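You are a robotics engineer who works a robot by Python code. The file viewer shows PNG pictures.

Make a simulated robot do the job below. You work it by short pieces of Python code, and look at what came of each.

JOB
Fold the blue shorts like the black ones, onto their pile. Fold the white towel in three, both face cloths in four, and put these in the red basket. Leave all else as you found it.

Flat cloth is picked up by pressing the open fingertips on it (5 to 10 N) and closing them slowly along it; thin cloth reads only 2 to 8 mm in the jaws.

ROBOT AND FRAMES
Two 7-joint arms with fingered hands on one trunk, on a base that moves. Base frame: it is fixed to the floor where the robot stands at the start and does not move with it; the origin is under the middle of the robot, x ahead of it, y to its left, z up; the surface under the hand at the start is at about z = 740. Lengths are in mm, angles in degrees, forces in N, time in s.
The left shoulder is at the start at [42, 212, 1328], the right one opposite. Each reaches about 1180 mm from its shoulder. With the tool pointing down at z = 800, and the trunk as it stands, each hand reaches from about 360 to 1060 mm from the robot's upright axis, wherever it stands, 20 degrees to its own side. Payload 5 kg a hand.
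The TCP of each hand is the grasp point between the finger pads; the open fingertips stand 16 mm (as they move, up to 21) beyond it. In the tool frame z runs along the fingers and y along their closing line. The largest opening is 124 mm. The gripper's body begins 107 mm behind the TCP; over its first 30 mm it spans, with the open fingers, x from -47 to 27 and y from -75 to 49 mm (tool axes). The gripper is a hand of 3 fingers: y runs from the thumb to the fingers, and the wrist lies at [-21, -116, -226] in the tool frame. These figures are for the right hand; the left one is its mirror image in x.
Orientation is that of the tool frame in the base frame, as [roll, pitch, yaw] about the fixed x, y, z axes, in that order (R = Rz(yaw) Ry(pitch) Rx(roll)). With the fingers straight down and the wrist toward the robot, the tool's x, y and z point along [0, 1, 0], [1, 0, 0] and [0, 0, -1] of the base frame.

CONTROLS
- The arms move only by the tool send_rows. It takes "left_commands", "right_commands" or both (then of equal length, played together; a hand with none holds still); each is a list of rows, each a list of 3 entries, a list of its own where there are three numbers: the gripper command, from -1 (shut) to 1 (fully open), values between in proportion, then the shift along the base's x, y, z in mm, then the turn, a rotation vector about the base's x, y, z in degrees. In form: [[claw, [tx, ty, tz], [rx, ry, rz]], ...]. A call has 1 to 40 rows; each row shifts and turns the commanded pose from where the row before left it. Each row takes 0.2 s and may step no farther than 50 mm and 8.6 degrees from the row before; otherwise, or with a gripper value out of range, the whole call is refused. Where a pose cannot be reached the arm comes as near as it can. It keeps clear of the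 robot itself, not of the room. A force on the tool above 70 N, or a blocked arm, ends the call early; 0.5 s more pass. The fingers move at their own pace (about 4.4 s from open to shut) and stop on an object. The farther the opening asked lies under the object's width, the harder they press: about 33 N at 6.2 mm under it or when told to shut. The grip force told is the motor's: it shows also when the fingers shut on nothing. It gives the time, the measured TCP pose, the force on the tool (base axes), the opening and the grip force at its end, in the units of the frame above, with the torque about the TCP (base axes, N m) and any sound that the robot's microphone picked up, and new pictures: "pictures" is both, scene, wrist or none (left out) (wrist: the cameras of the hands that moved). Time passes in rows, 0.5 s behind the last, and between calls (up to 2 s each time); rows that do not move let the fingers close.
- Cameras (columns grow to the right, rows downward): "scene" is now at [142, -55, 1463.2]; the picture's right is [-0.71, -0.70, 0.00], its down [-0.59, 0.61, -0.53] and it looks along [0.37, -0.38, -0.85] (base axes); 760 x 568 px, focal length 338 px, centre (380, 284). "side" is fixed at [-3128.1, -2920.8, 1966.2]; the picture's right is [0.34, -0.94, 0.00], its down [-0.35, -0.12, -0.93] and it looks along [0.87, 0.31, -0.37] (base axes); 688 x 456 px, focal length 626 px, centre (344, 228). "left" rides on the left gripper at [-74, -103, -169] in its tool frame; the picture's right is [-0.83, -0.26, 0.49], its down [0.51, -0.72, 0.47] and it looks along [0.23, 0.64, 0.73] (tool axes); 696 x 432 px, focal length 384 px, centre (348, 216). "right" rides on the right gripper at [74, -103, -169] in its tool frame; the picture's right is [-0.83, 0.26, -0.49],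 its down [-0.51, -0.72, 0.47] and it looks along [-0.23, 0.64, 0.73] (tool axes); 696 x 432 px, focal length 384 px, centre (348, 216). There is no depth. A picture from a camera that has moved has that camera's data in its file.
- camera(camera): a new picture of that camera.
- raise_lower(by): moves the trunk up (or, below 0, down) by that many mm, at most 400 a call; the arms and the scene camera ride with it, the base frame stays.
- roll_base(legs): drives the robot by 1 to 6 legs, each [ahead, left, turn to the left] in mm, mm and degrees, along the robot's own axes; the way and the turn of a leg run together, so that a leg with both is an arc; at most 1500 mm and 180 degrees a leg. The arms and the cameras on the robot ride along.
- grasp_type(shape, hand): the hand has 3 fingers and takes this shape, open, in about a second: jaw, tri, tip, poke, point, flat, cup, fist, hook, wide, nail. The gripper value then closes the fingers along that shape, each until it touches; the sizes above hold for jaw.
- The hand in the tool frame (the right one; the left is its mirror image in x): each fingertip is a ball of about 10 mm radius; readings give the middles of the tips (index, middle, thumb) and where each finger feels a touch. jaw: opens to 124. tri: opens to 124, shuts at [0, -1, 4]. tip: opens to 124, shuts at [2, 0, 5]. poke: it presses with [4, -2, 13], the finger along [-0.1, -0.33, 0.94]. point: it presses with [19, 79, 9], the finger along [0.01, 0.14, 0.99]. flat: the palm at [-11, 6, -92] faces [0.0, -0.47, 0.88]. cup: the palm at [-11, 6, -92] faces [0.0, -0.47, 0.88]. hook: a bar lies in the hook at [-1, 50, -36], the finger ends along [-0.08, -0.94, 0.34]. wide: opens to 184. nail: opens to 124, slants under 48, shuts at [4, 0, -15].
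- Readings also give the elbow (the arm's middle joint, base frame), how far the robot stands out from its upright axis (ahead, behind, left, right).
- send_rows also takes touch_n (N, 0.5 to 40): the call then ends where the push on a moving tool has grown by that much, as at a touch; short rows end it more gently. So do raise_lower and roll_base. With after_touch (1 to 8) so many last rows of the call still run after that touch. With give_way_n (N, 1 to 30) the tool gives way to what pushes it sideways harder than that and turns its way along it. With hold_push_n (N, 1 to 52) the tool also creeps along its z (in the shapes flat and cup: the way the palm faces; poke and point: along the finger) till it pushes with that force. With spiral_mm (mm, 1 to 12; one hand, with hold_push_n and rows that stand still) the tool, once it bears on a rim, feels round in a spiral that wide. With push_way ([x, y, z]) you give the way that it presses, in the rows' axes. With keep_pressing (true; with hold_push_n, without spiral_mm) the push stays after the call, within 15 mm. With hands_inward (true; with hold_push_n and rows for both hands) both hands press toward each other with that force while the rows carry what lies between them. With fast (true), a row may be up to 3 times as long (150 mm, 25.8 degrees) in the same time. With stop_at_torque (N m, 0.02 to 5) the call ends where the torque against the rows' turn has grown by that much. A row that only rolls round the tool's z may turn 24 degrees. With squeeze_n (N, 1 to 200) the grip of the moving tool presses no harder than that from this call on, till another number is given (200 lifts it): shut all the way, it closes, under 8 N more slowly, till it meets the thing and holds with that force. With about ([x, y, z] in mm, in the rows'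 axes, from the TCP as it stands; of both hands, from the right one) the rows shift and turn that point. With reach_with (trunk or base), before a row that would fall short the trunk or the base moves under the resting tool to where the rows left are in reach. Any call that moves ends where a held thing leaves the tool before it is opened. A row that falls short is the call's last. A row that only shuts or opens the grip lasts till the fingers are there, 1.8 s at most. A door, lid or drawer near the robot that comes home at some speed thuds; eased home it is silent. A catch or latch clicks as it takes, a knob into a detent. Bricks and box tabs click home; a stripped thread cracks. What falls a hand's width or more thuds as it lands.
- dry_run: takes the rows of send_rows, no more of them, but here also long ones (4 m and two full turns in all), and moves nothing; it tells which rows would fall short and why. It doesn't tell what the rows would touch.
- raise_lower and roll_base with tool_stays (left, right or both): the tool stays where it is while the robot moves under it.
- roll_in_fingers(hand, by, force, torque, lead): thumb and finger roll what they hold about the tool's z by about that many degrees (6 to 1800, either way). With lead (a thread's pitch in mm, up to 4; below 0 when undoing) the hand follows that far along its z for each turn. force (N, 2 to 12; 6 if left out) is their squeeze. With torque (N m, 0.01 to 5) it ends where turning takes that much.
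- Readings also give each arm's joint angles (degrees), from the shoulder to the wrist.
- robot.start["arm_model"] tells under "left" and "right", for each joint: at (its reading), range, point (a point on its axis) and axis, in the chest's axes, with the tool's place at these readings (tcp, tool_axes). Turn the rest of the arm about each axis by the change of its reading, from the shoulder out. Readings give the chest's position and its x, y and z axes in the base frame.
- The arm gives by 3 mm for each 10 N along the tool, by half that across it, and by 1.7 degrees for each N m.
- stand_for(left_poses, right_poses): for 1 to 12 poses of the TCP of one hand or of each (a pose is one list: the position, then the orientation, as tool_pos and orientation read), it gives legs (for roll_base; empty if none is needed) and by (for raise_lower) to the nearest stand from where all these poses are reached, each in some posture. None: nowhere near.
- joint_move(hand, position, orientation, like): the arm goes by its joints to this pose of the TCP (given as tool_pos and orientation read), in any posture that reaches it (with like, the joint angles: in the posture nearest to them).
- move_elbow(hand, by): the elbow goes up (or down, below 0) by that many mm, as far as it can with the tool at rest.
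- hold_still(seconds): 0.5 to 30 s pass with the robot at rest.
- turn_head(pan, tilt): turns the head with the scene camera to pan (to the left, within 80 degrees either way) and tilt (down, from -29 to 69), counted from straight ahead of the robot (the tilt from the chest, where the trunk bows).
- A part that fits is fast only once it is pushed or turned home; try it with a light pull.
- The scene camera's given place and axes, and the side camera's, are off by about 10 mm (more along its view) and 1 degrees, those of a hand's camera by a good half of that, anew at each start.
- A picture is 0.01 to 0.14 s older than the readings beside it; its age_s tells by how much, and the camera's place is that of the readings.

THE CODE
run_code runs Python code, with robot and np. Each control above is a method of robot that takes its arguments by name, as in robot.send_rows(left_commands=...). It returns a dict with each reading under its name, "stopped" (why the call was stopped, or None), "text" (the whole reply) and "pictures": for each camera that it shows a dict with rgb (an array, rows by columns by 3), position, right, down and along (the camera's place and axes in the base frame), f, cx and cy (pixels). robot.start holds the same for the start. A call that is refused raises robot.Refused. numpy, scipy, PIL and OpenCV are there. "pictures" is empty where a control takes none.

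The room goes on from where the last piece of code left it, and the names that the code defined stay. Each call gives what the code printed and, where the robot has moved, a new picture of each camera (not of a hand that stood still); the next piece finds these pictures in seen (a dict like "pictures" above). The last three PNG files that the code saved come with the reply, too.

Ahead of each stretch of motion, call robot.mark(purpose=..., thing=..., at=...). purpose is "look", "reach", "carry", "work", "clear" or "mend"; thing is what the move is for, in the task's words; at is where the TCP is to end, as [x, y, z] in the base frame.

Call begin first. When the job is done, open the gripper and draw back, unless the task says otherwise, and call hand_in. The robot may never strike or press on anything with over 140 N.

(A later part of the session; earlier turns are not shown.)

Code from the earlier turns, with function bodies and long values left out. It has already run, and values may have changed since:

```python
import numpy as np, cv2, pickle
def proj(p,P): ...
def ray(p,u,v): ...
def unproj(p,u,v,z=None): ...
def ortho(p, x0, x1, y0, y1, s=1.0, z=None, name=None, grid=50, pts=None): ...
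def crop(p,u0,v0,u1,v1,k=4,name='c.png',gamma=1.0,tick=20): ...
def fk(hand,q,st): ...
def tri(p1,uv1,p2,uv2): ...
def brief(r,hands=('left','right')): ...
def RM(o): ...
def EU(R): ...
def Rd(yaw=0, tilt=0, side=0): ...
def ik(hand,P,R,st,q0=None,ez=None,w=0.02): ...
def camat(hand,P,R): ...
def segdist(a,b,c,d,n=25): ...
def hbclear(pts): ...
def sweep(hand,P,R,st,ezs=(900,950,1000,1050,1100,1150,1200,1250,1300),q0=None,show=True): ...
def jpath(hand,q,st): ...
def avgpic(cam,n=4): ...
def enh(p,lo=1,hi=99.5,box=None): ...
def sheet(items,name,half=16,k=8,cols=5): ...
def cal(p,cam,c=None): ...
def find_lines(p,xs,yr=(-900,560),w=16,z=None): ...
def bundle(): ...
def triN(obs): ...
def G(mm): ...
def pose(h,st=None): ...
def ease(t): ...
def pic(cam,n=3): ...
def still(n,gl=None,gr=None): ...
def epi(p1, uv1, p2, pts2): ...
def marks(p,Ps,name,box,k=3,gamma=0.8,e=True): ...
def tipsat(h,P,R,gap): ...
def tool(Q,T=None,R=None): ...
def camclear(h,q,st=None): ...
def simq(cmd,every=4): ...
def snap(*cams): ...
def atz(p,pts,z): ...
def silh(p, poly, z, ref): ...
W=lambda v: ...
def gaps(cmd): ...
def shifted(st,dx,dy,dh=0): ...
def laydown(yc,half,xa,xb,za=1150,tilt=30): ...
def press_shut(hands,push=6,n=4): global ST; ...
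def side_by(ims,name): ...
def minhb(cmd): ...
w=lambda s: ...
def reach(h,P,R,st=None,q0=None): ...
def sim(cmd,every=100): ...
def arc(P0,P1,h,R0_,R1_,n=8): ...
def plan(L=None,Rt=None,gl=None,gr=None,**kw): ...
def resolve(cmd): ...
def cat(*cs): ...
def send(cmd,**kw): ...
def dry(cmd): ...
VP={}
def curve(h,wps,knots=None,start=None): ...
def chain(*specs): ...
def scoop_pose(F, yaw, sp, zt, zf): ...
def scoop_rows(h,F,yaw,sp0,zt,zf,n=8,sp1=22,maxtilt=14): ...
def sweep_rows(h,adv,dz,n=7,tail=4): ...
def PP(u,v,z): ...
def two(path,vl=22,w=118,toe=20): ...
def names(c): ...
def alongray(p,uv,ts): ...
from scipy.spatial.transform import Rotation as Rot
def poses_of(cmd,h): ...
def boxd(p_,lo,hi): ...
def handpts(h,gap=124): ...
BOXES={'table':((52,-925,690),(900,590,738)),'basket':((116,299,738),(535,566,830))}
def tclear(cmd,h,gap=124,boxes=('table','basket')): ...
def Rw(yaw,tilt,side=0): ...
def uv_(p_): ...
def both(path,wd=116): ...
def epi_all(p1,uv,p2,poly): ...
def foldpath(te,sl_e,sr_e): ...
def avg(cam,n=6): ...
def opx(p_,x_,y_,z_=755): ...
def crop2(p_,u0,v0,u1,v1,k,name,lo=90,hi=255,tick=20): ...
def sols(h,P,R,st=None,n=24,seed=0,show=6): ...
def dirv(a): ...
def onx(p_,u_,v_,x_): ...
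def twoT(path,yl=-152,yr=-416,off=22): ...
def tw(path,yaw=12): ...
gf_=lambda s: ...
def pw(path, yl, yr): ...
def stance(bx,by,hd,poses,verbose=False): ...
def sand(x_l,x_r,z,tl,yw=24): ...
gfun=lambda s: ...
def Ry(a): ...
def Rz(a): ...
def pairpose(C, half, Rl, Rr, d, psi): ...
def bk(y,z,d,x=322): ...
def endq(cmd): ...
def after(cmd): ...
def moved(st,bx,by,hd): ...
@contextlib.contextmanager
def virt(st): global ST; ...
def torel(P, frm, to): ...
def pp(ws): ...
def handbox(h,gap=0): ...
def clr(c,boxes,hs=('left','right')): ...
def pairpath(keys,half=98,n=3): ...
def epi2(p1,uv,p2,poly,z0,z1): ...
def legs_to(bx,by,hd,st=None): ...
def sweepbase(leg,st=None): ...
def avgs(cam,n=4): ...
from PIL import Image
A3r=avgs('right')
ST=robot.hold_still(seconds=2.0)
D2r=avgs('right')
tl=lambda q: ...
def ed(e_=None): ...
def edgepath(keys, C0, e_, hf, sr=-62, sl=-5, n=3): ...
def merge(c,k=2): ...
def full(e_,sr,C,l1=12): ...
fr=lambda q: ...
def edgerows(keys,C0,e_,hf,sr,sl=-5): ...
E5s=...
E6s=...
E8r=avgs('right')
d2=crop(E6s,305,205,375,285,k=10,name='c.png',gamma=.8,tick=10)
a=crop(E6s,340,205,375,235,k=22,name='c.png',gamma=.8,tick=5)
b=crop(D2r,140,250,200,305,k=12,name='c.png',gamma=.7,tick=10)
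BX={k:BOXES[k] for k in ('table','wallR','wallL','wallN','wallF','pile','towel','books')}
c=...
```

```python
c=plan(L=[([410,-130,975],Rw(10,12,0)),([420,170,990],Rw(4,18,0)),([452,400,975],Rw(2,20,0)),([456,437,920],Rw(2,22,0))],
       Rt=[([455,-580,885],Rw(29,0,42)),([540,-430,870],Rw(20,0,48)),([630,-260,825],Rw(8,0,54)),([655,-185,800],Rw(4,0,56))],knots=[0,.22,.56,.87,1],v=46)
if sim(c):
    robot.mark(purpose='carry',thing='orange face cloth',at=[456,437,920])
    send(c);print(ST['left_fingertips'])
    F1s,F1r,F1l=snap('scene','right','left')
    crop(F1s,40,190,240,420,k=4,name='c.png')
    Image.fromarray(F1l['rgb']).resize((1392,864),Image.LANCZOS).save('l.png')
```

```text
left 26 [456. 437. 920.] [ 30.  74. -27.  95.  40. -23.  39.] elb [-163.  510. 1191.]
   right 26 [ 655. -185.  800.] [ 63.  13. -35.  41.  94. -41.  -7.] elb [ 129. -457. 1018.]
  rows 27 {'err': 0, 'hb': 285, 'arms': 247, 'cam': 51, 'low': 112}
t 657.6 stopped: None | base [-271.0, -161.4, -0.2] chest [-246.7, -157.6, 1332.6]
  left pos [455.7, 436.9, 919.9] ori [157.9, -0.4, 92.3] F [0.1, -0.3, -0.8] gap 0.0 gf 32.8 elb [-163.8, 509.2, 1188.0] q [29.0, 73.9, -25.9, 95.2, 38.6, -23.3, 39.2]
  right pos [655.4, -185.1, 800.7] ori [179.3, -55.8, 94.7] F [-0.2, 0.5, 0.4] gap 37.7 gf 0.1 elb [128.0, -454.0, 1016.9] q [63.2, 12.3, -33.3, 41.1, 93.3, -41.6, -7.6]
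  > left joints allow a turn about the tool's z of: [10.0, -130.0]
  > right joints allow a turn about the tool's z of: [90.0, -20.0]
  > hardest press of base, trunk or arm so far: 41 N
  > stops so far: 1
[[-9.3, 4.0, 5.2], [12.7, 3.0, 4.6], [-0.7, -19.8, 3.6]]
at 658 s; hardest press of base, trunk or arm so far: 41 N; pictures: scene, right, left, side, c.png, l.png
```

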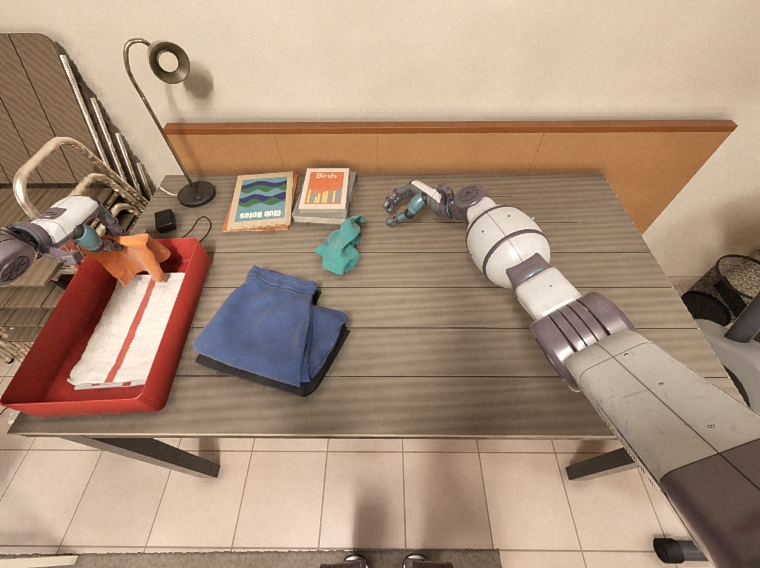

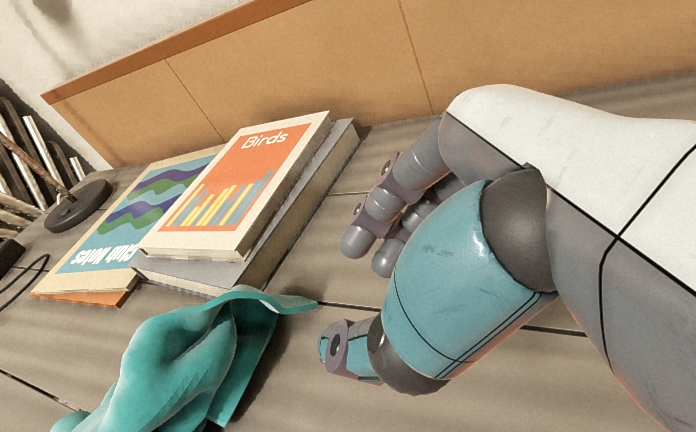

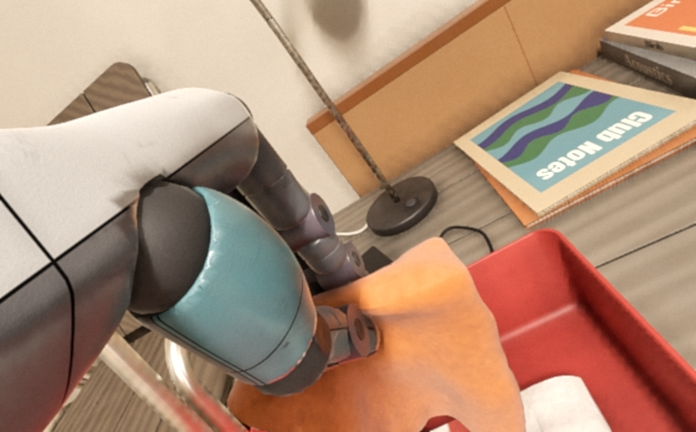

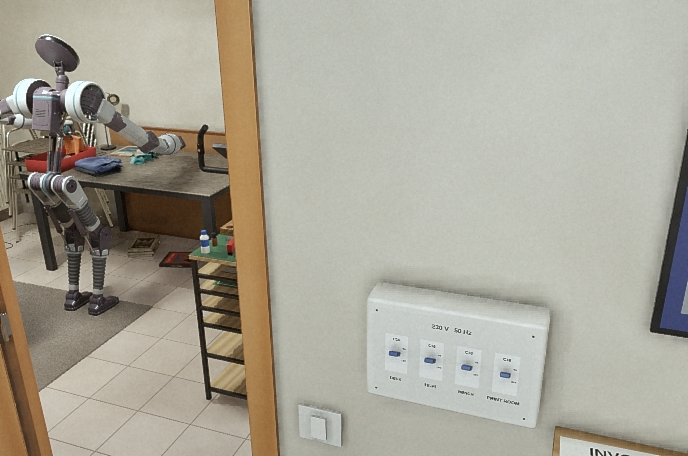

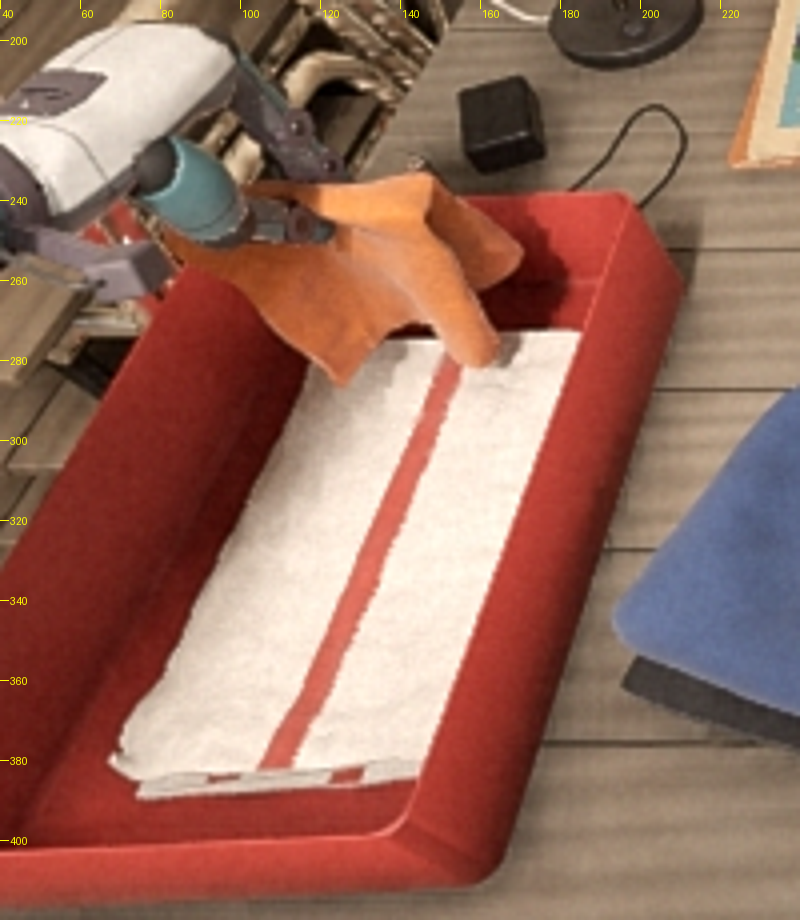

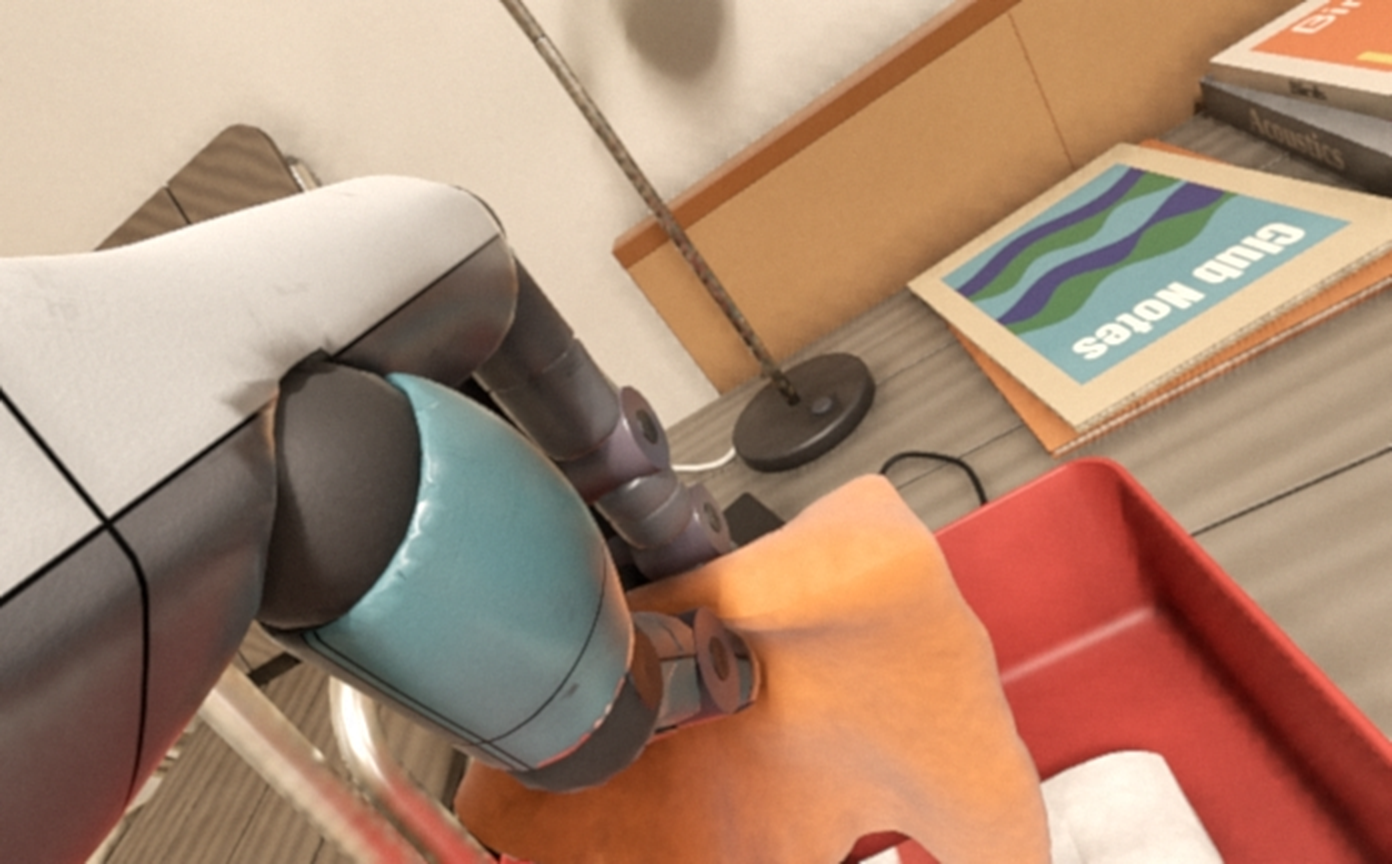

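```python
def rows_from(h,poses,g=None):
    P0,Ra=VP.get(h) or pose(h);o=[]
    for P,R in poses:
        P=np.array(P,float);o.append([g,(P-P0).round(3).tolist(),Rot.from_matrix(R@Ra.T).as_rotvec(degrees=True).round(4).tolist()]);P0,Ra=P,R
    return {h+'_commands':o}
kk=[(466,908,25),(472,894,29),(456,880,33),(432,864,36),(406,845,38),(382,826,39),(362,810,39),(348,800,39),(342,797,39)]
c=rows_from('left',[([x,437+(x-456)*.035,z],Rw(2,t,0)) for x,z,t in kk])
ok=sim(c,3) and dry(c);clr(c,BX)
if ok:
    robot.mark(purpose='carry',thing='orange face cloth',at=[342,433,797])
    send(c)
    F2s,F2l=snap('scene','left')
    crop(F2s,40,220,220,400,k=5,name='c.png')
    Image.fromarray(F2l['rgb']).resize((1392,864),Image.LANCZOS).save('l.png')
```

```text
left 2 [456. 437. 880.] [ 15.  62.  -9.  93.  23. -14.  41.] elb [-198.  473. 1094.]
   left 5 [382. 434. 826.] [ 0. 51.  5. 95. 15. -5. 37.] elb [-282.  426. 1029.]
   left 8 [342. 433. 797.] [-5. 48.  8. 96. 13. -2. 36.] elb [-316.  412. 1019.]
  rows 9 {'err': 0, 'hb': 574, 'arms': 506, 'cam': 91, 'low': 103}
9 rows: every row is in reach
  left [82, 67, 68, 80, 60, 41, 21, 11, 8] (8, 'wallN', (21, -116, -226))
t 659.8 stopped: None | base [-271.0, -161.4, -0.2] chest [-247.2, -157.6, 1332.7]
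  left pos [341.8, 432.7, 797.6] ori [141.0, 0.0, 91.6] F [0.7, -0.3, 0.5] gap 0.0 gf 33.8 elb [-314.9, 413.9, 1022.1] q [-5.3, 48.1, 8.1, 95.8, 10.4, -1.3, 38.7]
  > left joints allow a turn about the tool's z of: [260.0, -310.0]
  > hardest press of base, trunk or arm so far: 41 N
  > stops so far: 1
at 660 s; hardest press of base, trunk or arm so far: 41 N; pictures: scene, left, side, c.png, l.png
```

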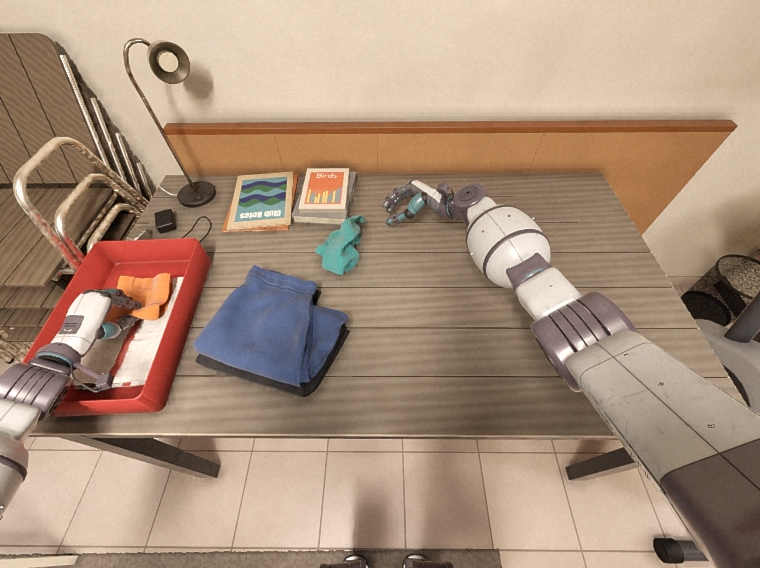

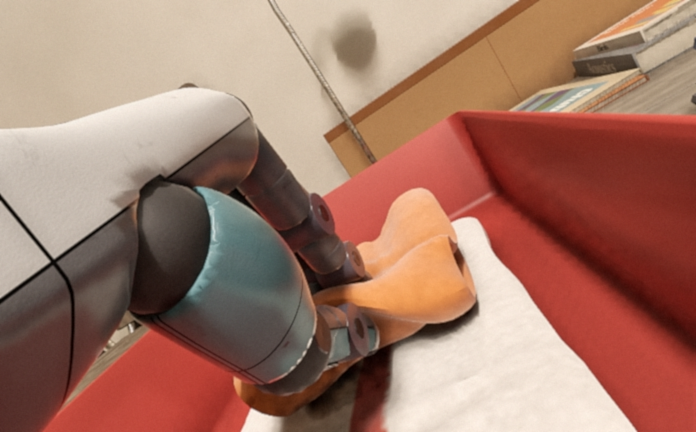

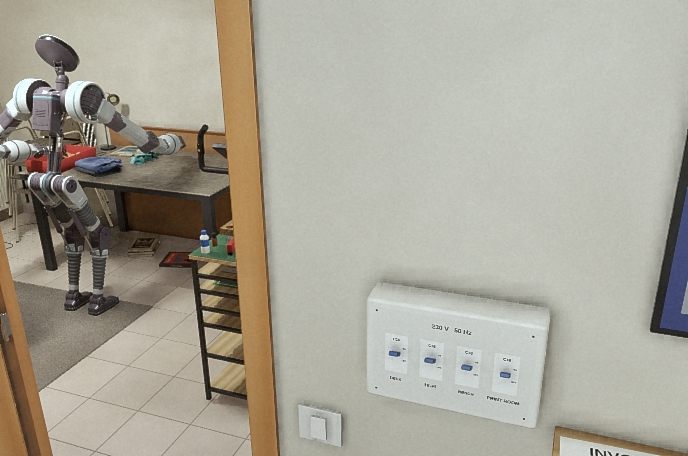

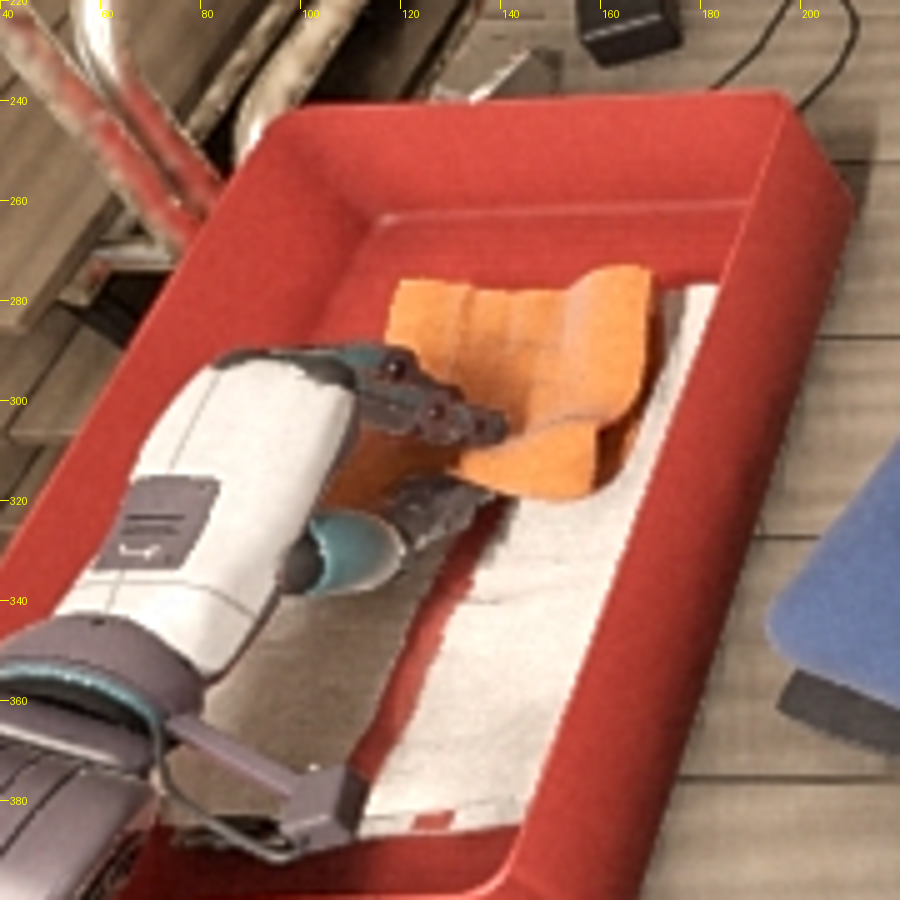

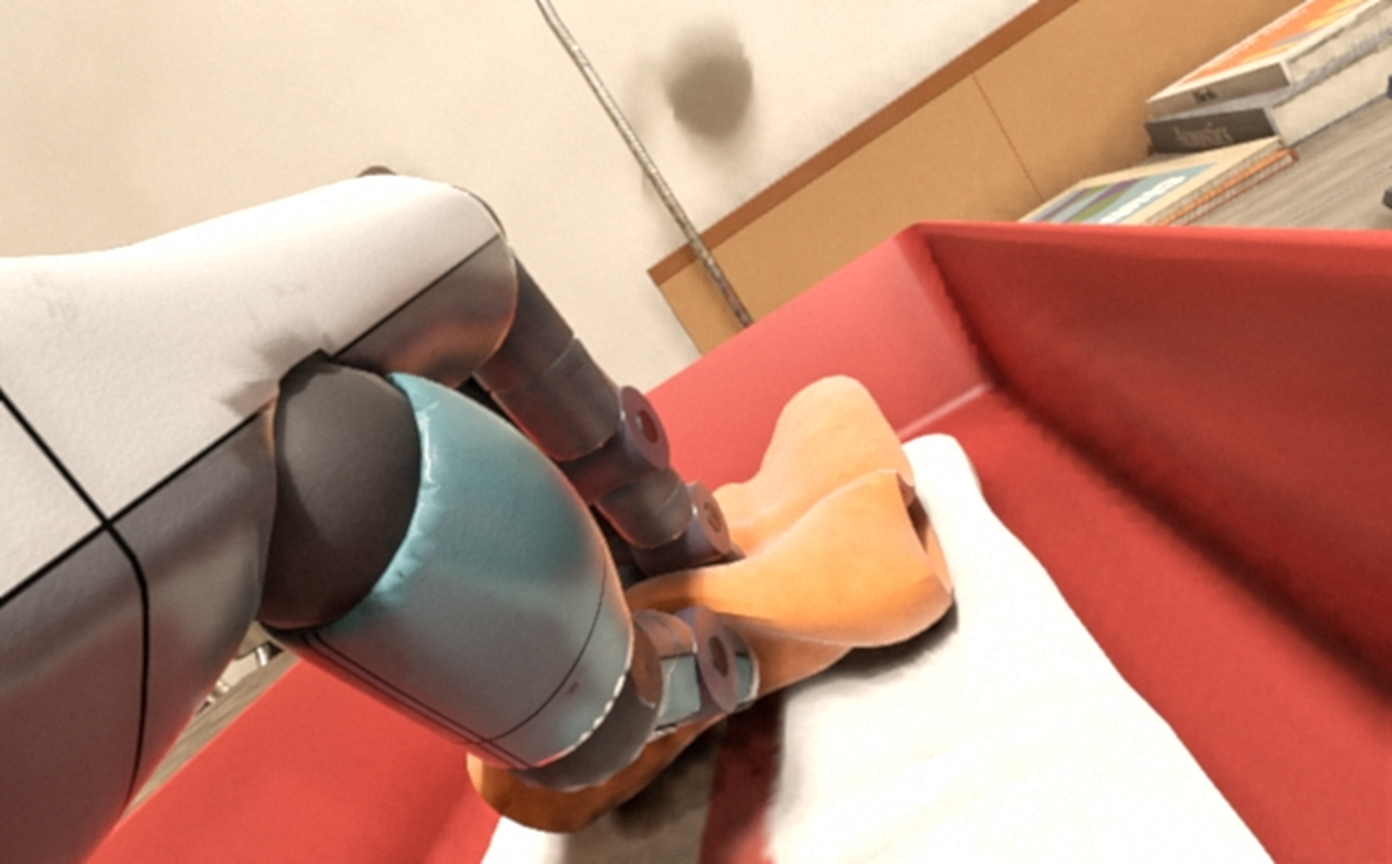

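```python
Pl,Rl=pose('left')
c=chain({'left_commands':[[G(30),(Rl[:,1]*4).tolist(),[0,0,0]]]},
        dict(L=[(Pl+Rl[:,1]*4+[-20,0,17],Rl),(Pl+[-42,0,48],Rl),([290,425,900],Rw(0,34,0)),([300,340,985],Rw(-8,30,-8))],gl=G(30),knots=[0,.14,.32,.58,1],v=36))
ok=sim(c,4) and dry(c);clr(c,BX)
if ok:
    robot.mark(purpose='clear',thing='orange face cloth',at=[300,340,985])
    send(c)
    F3s,F3l=avgs('scene'),avgs('left')
    crop(F3s,40,220,220,400,k=5,name='c.png')
    Image.fromarray(F3l['rgb']).resize((1392,864),Image.LANCZOS).save('l.png')
```

```text
left 3 [316. 433. 825.] [-11.  49.  13. 101.  11.  -3.  40.] elb [-344.  421. 1041.]
   left 7 [290. 415. 921.] [-30.  63.  27. 113.  22.  -8.  46.] elb [-352.  489. 1169.]
   left 11 [300. 340. 985.] [-50.  75.  44. 118.  33.  -6.  48.] elb [-306.  523. 1266.]
  rows 12 {'err': 0, 'hb': 574, 'arms': 507, 'cam': 94, 'low': 107}
12 rows: every row is in reach
  left [6, 8, 16, 31, 51, 76, 103, 114, 116, 122, 128, 131] (6, 'towel', (0, -25, 3))
t 662.8 stopped: None | base [-271.0, -161.4, -0.2] chest [-246.9, -157.5, 1332.6]
  left pos [299.5, 339.6, 983.4] ori [150.0, 6.8, 78.4] F [-0.1, 0.0, -0.5] gap 31.4 gf 0.1 elb [-307.2, 523.1, 1263.1] q [-49.3, 74.9, 43.6, 118.6, 33.4, -6.5, 48.2]
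  > left joints allow a turn about the tool's z of: [0.0, -150.0]
  > hardest press of base, trunk or arm so far: 41 N
  > stops so far: 1
at 663 s; hardest press of base, trunk or arm so far: 41 N; pictures: scene, left, side, c.png, l.png
```

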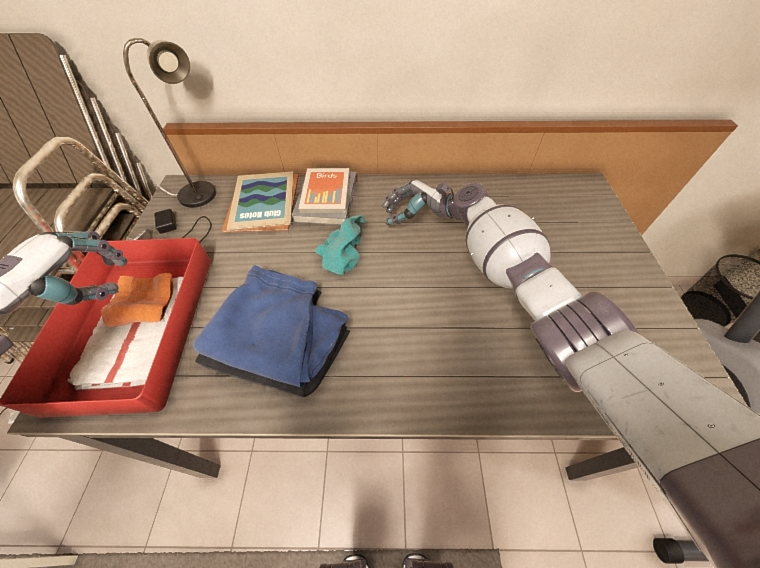

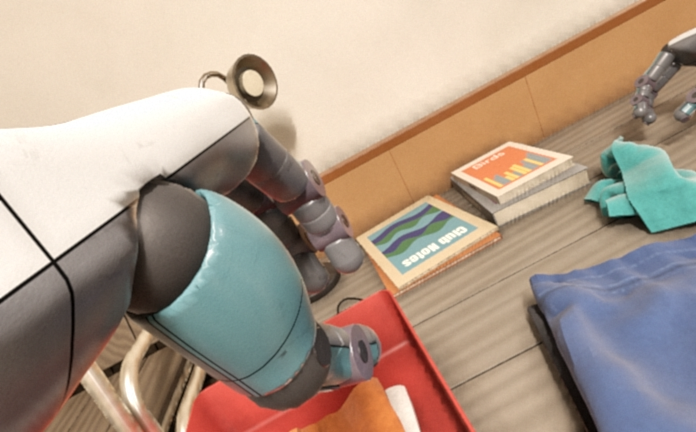

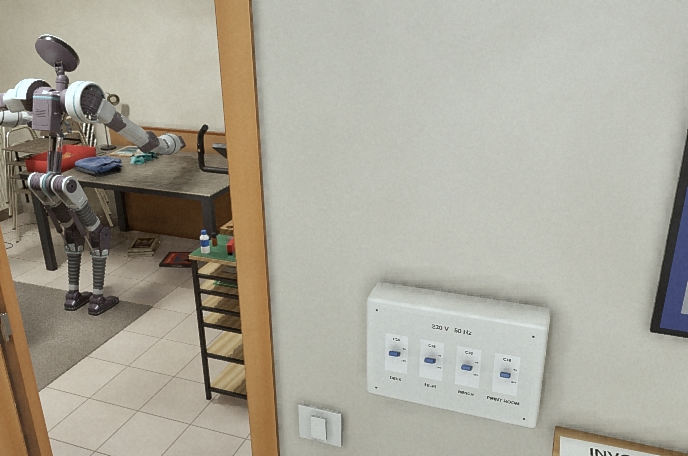

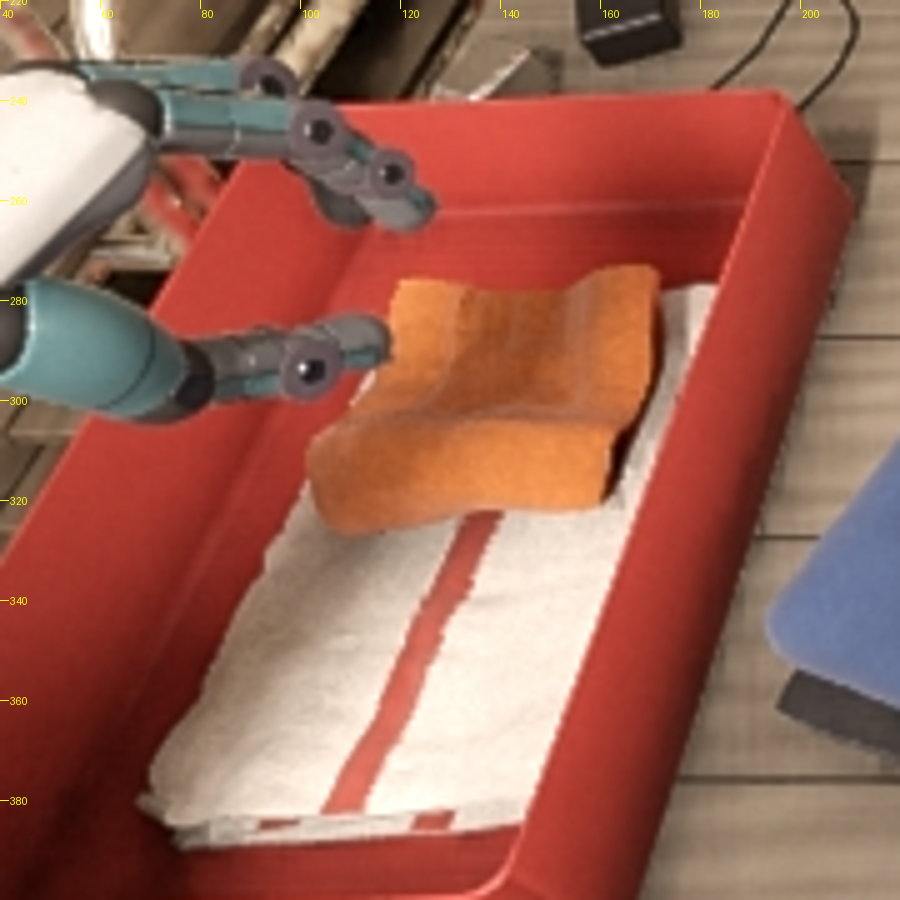

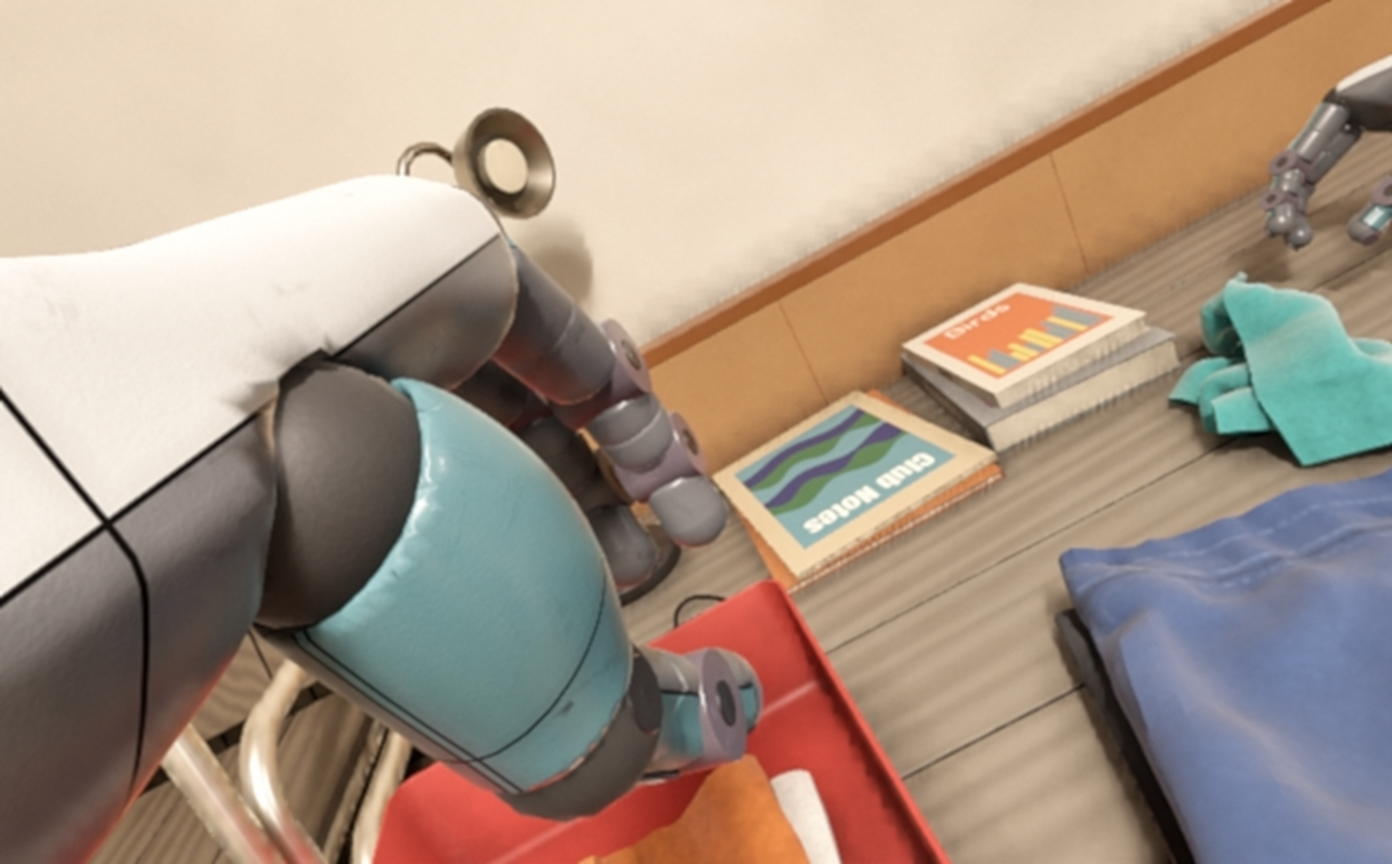

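```python
print('far right',triN([(F3s,(168,273)),(F3l,(375,378)),(F2l,(420,188))]))
print('towel corner',triN([(F3s,(183,277.5)),(F3l,(402,386)),(F2l,(474,219))]))
print('fold kink',triN([(F2s,(159,305)),(F2l,(447,237))]))
a=ortho(F3s,260,520,330,570,3.5,z=785,grid=20)
b=crop(F3s,95,262,190,335,k=11,name='c.png',gamma=.8,tick=10)
side_by([a,b],'c.png')
crop(F2l,340,170,520,350,k=6,name='l.png',gamma=1.6)
```

```text
far right (array([435.8, 372.5, 807.1]), [[0.0, 0.6], [-2.0, -1.4], [2.0, -0.1]])
towel corner (array([449.9, 354.7, 766.1]), [[1.8, 1.4], [-1.5, -0.4], [-4.9, -2.3]])
fold kink (array([350. , 369.2, 796. ]), [[0.0, -0.0], [-0.0, -0.0]])
at 663 s; hardest press of base, trunk or arm so far: 41 N; pictures: c.png, l.png
```

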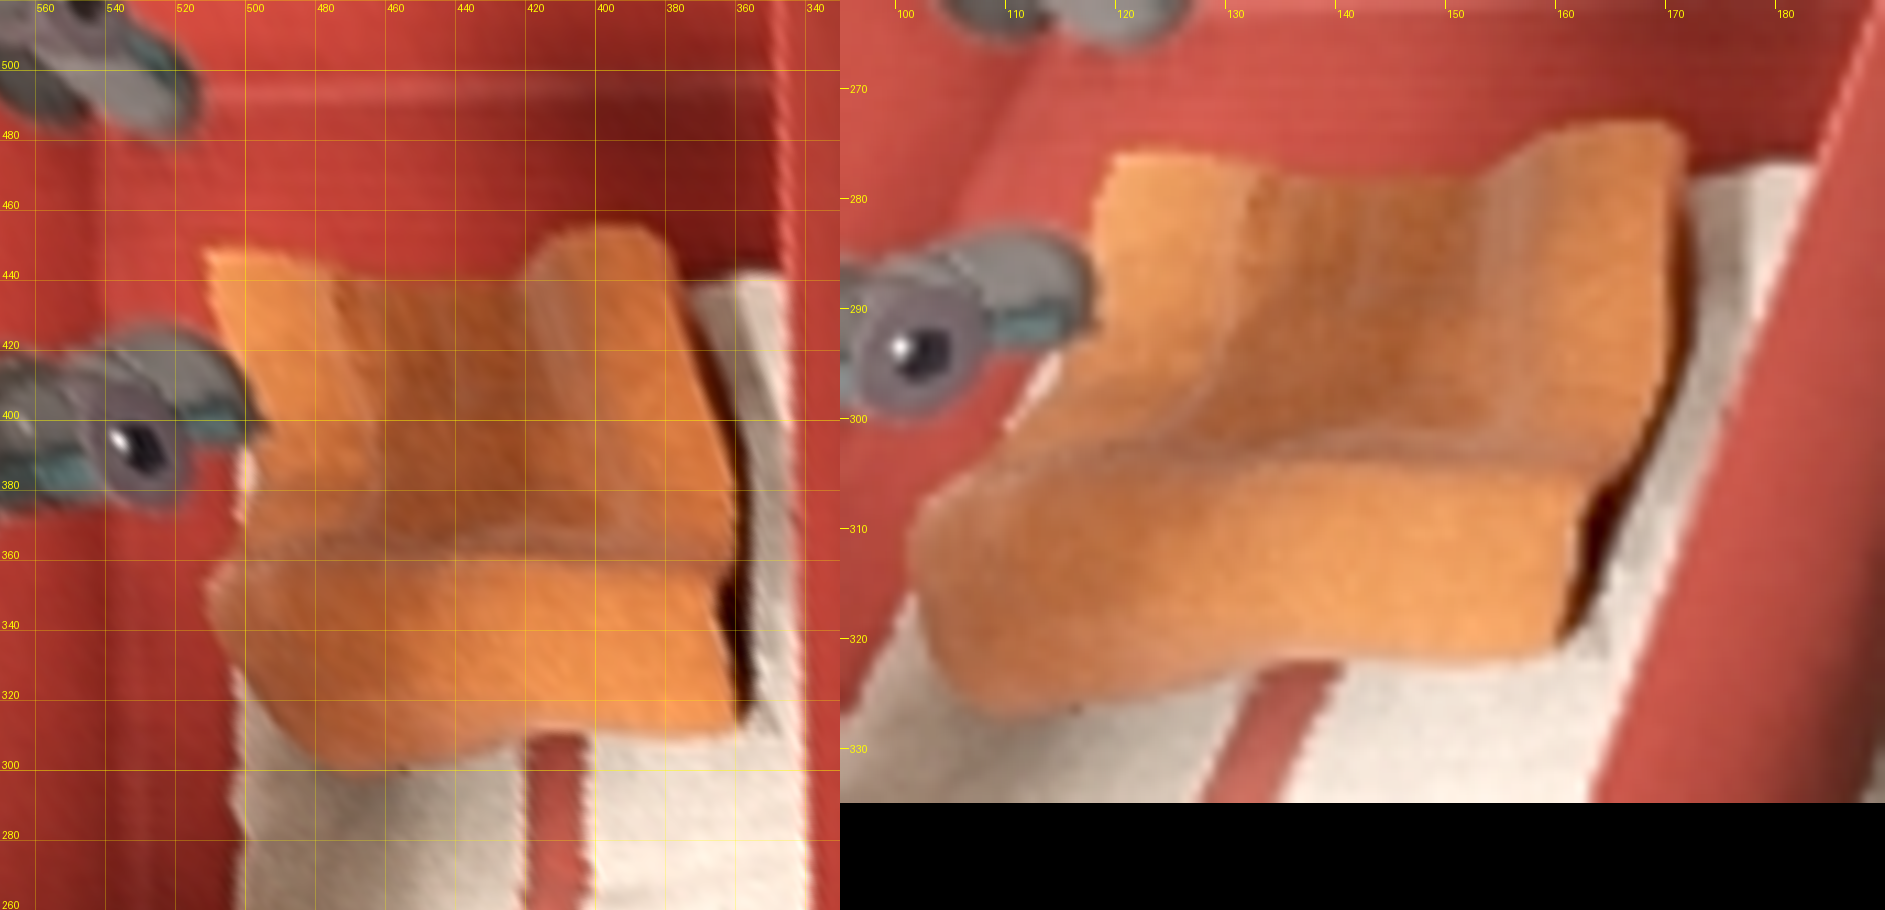

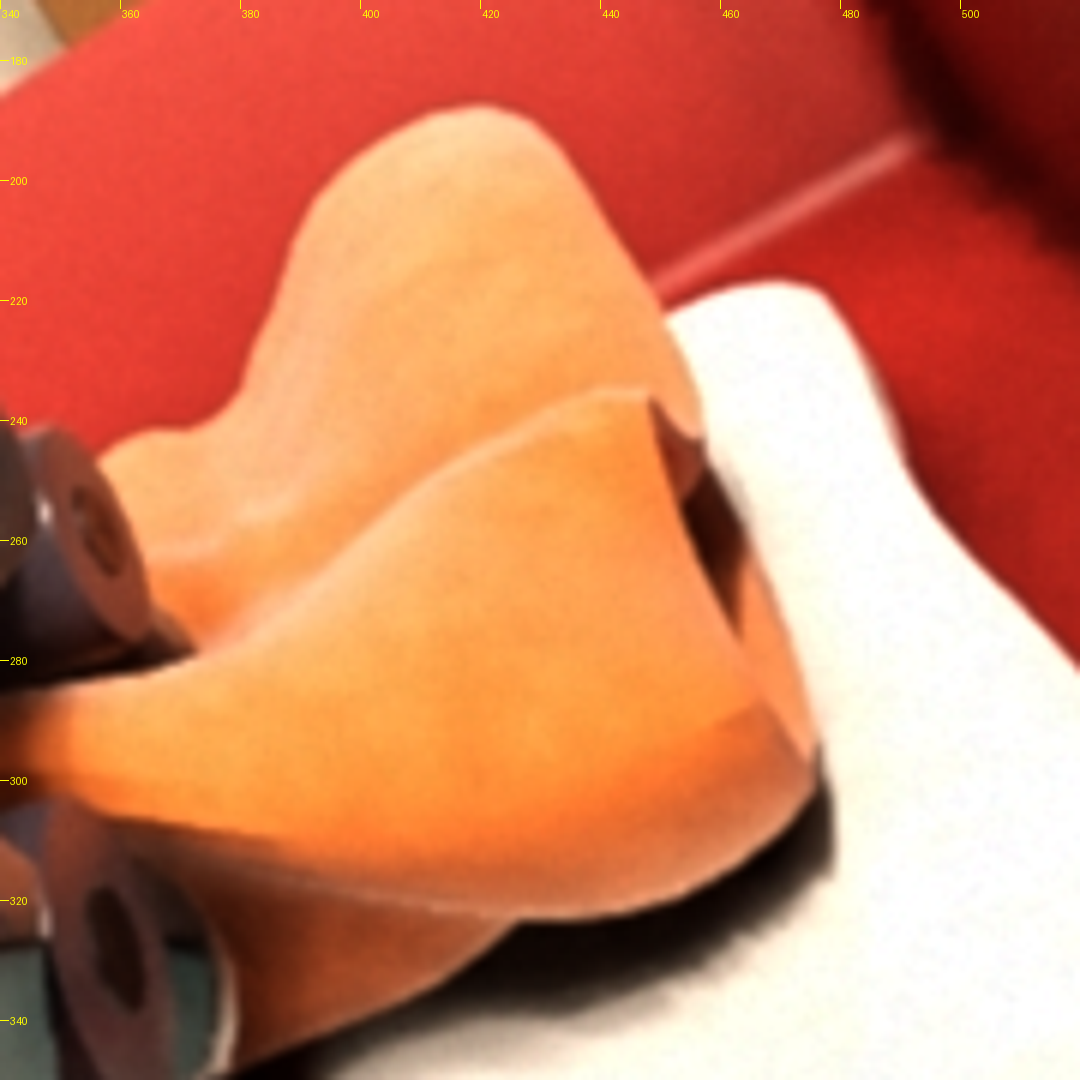

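```python
G1r=avgs('right');G1s=avgs('scene')
crop(G1r,190,260,340,380,k=8,name='r.png',gamma=.7,tick=10)
print('tip',triN([(G1r,(318,303.5)),(E8r,(269.5,97)),(A3r,(252,103)),(D2r,(189,290)),(E6s,(366,222.7))]))
Pr,Rr=pose('right')
print([proj(G1s,Pr+Rr@np.array(t))[0].round(1) for t in ST['right_fingertips']],[proj(G1r,Pr+Rr@np.array(t))[0].round(1) for t in ST['right_fingertips']])
crop(G1s,330,180,420,250,k=12,name='c.png',gamma=.8,tick=10)
print('book corner',unproj(G1r,262,292,738), unproj(G1r,361,140,738))
```

```text
tip (array([ 669.3, -119. ,  751. ]), [[-5.7, 5.2], [1.3, 2.8], [1.0, 0.0], [0.2, -1.9], [0.5, -1.1]])
[array([384.8, 204.6]), array([389.2, 209.3]), array([388.6, 220.5])] [array([357.8, 245.2]), array([389.6, 264.6]), array([339. , 347.9])]
book corner [688.01872605 -47.91850878 738.        ] [905.37545296 -68.97527903 738.        ]
at 663 s; hardest press of base, trunk or arm so far: 41 N; pictures: r.png, c.png
```

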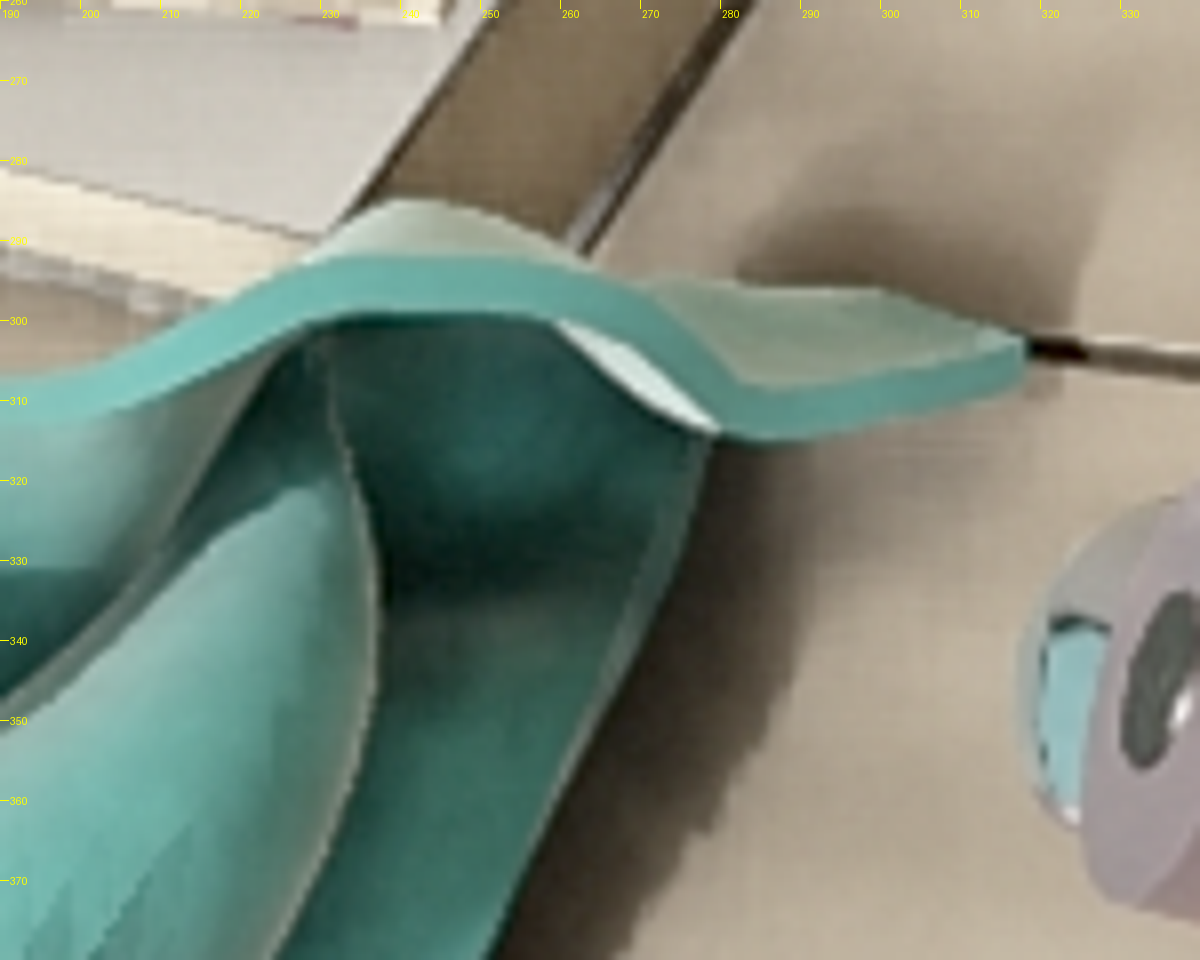

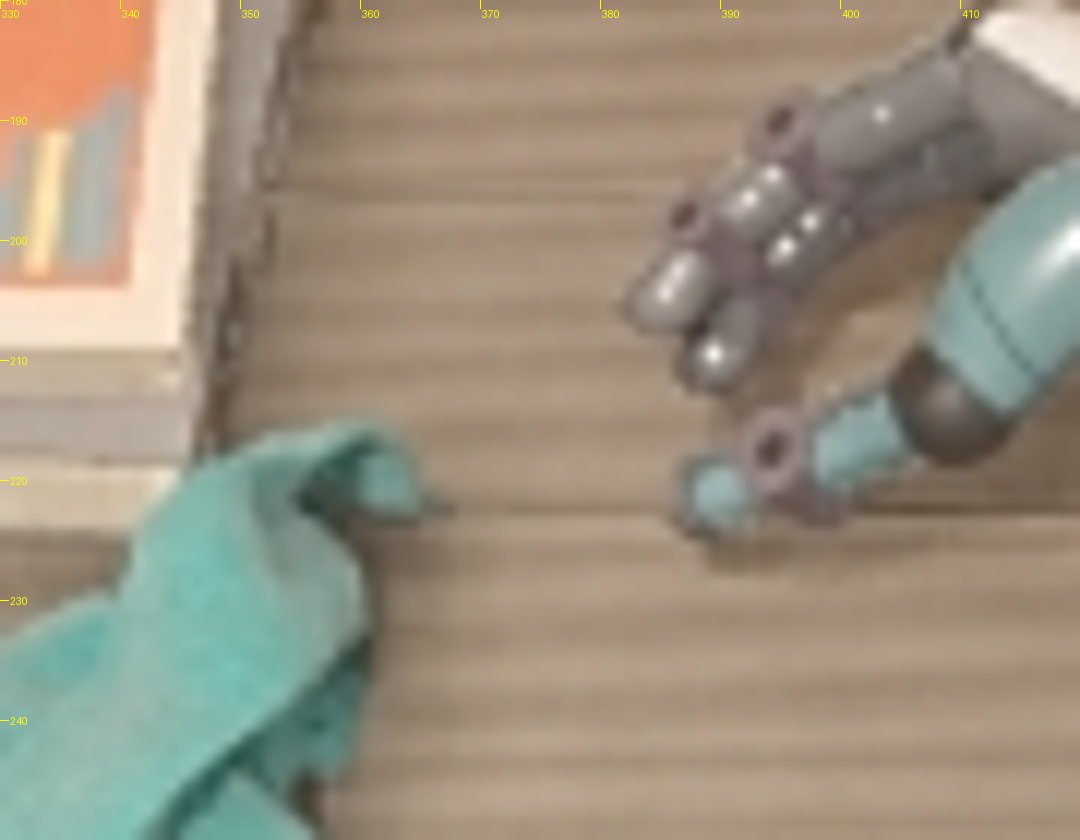

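```python
print('seam G1r',[unproj(G1r,*uv,738).round() for uv in [(322,303.5),(380,310),(560,332)]])
print('seam scene',[unproj(G1s,*uv,738).round() for uv in [(370,222.4),(410,222.4)]])
print('seam E8r',[unproj(E8r,*uv,738).round() for uv in [(275,99),(390,152)]])
print('book corner',unproj(G1r,262,292,738).round(),unproj(E8r,257,88,738).round(),unproj(G1s,345,224.5,738).round(), 'top',triN([(G1r,(230,290)),(A3r,(238,58.5))]),triN([(G1s,(344.5,218.5)),(A3r,(238,58.5))]))
up=[(318,305),(300,310),(284,311.5),(275,305),(262,297),(245,295.5),(228,297),(210,305),(190,310)]
print('upper edge, E8r x G1r')
for uv in [(269,96),(260,92.5),(254,89),(251,82),(246,75.5),(238,71.5),(226,71)]:
    print(uv,epi2(E8r,uv,G1r,up,738,810))
print('upper edge, A3r x G1r')
for uv in [(251,102),(246,94),(241,85),(242,72),(238,61),(231,52),(219,44)]:
    print(uv,epi2(A3r,uv,G1r,up,738,810))
print('upper edge, scene x G1r')
for uv in [(365,222),(364,219),(362,216.5),(359.5,215.5),(356,217.5)]:
    print(uv,epi2(G1s,uv,G1r,up,738,810))
print('lower edge on table',[unproj(G1r,*uv,742).round() for uv in [(318,303),(300,296),(283,296),(271,295)]],[unproj(G1s,*uv,742).round() for uv in [(365,223),(361,223),(357,222)]])
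print('other bottom edge',[unproj(G1r,*uv,750).round() for uv in [(279,315),(275,330),(262,357),(252,378)]])
```

```text
seam G1r [array([ 682., -115.,  738.]), array([ 681., -165.,  738.]), array([ 677., -276.,  738.])]
seam scene [array([ 679., -129.,  738.]), array([ 676., -253.,  738.])]
seam E8r [array([ 688., -100.,  738.]), array([ 679., -389.,  738.])]
book corner [688. -48. 738.] [696. -26. 738.] [672. -52. 738.] top (array([651.3, -87.3, 797. ]), [[2.3, 0.3], [-0.6, -1.2]]) (array([673. , -53.8, 770.5]), [[0.1, -2.2], [-3.7, 2.8]])
upper edge, E8r x G1r
(269, 96) ([664.0, -128.0, 764.0], np.float64(0.1))
(260, 92.5) ([654.0, -121.0, 774.0], np.float64(0.2))
(254, 89) ([672.0, -64.0, 757.0], np.float64(0.1))
(251, 82) ([653.0, -104.0, 789.0], np.float64(0.1))
(246, 75.5) ([641.0, -120.0, 810.0], np.float64(1.0))
(238, 71.5) ([643.0, -91.0, 810.0], np.float64(10.6))
(226, 71) ([634.0, -66.0, 810.0], np.float64(11.8))
upper edge, A3r x G1r
(251, 102) ([672.0, -112.0, 747.0], np.float64(0.2))
(246, 94) ([662.0, -109.0, 758.0], np.float64(0.1))
(241, 85) ([665.0, -91.0, 760.0], np.float64(0.1))
(242, 72) ([657.0, -97.0, 782.0], np.float64(0.2))
(238, 61) ([647.0, -96.0, 798.0], np.float64(0.2))
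(231, 52) ([636.0, -94.0, 808.0], np.float64(0.1))
(219, 44) ([630.0, -76.0, 806.0], np.float64(0.1))
upper edge, scene x G1r
(365, 222) ([678.0, -114.0, 741.0], np.float64(0.0))
(364, 219) ([654.0, -113.0, 776.0], np.float64(0.0))
(362, 216.5) ([653.0, -107.0, 786.0], np.float64(0.0))
(359.5, 215.5) ([650.0, -100.0, 794.0], np.float64(0.0))
(356, 217.5) ([660.0, -89.0, 777.0], np.float64(0.0))
lower edge on table [array([ 680., -114.,  742.]), array([685., -94., 742.]), array([683., -77., 742.]), array([683., -64., 742.])] [array([ 673., -114.,  742.]), array([ 673., -102.,  742.]), array([678., -89., 742.])]
other bottom edge [array([662., -91., 750.]), array([650., -94., 750.]), array([629., -95., 750.]), array([614., -95., 750.])]
at 663 s; hardest press of base, trunk or arm so far: 41 N; pictures: none, as the robot has not moved
```

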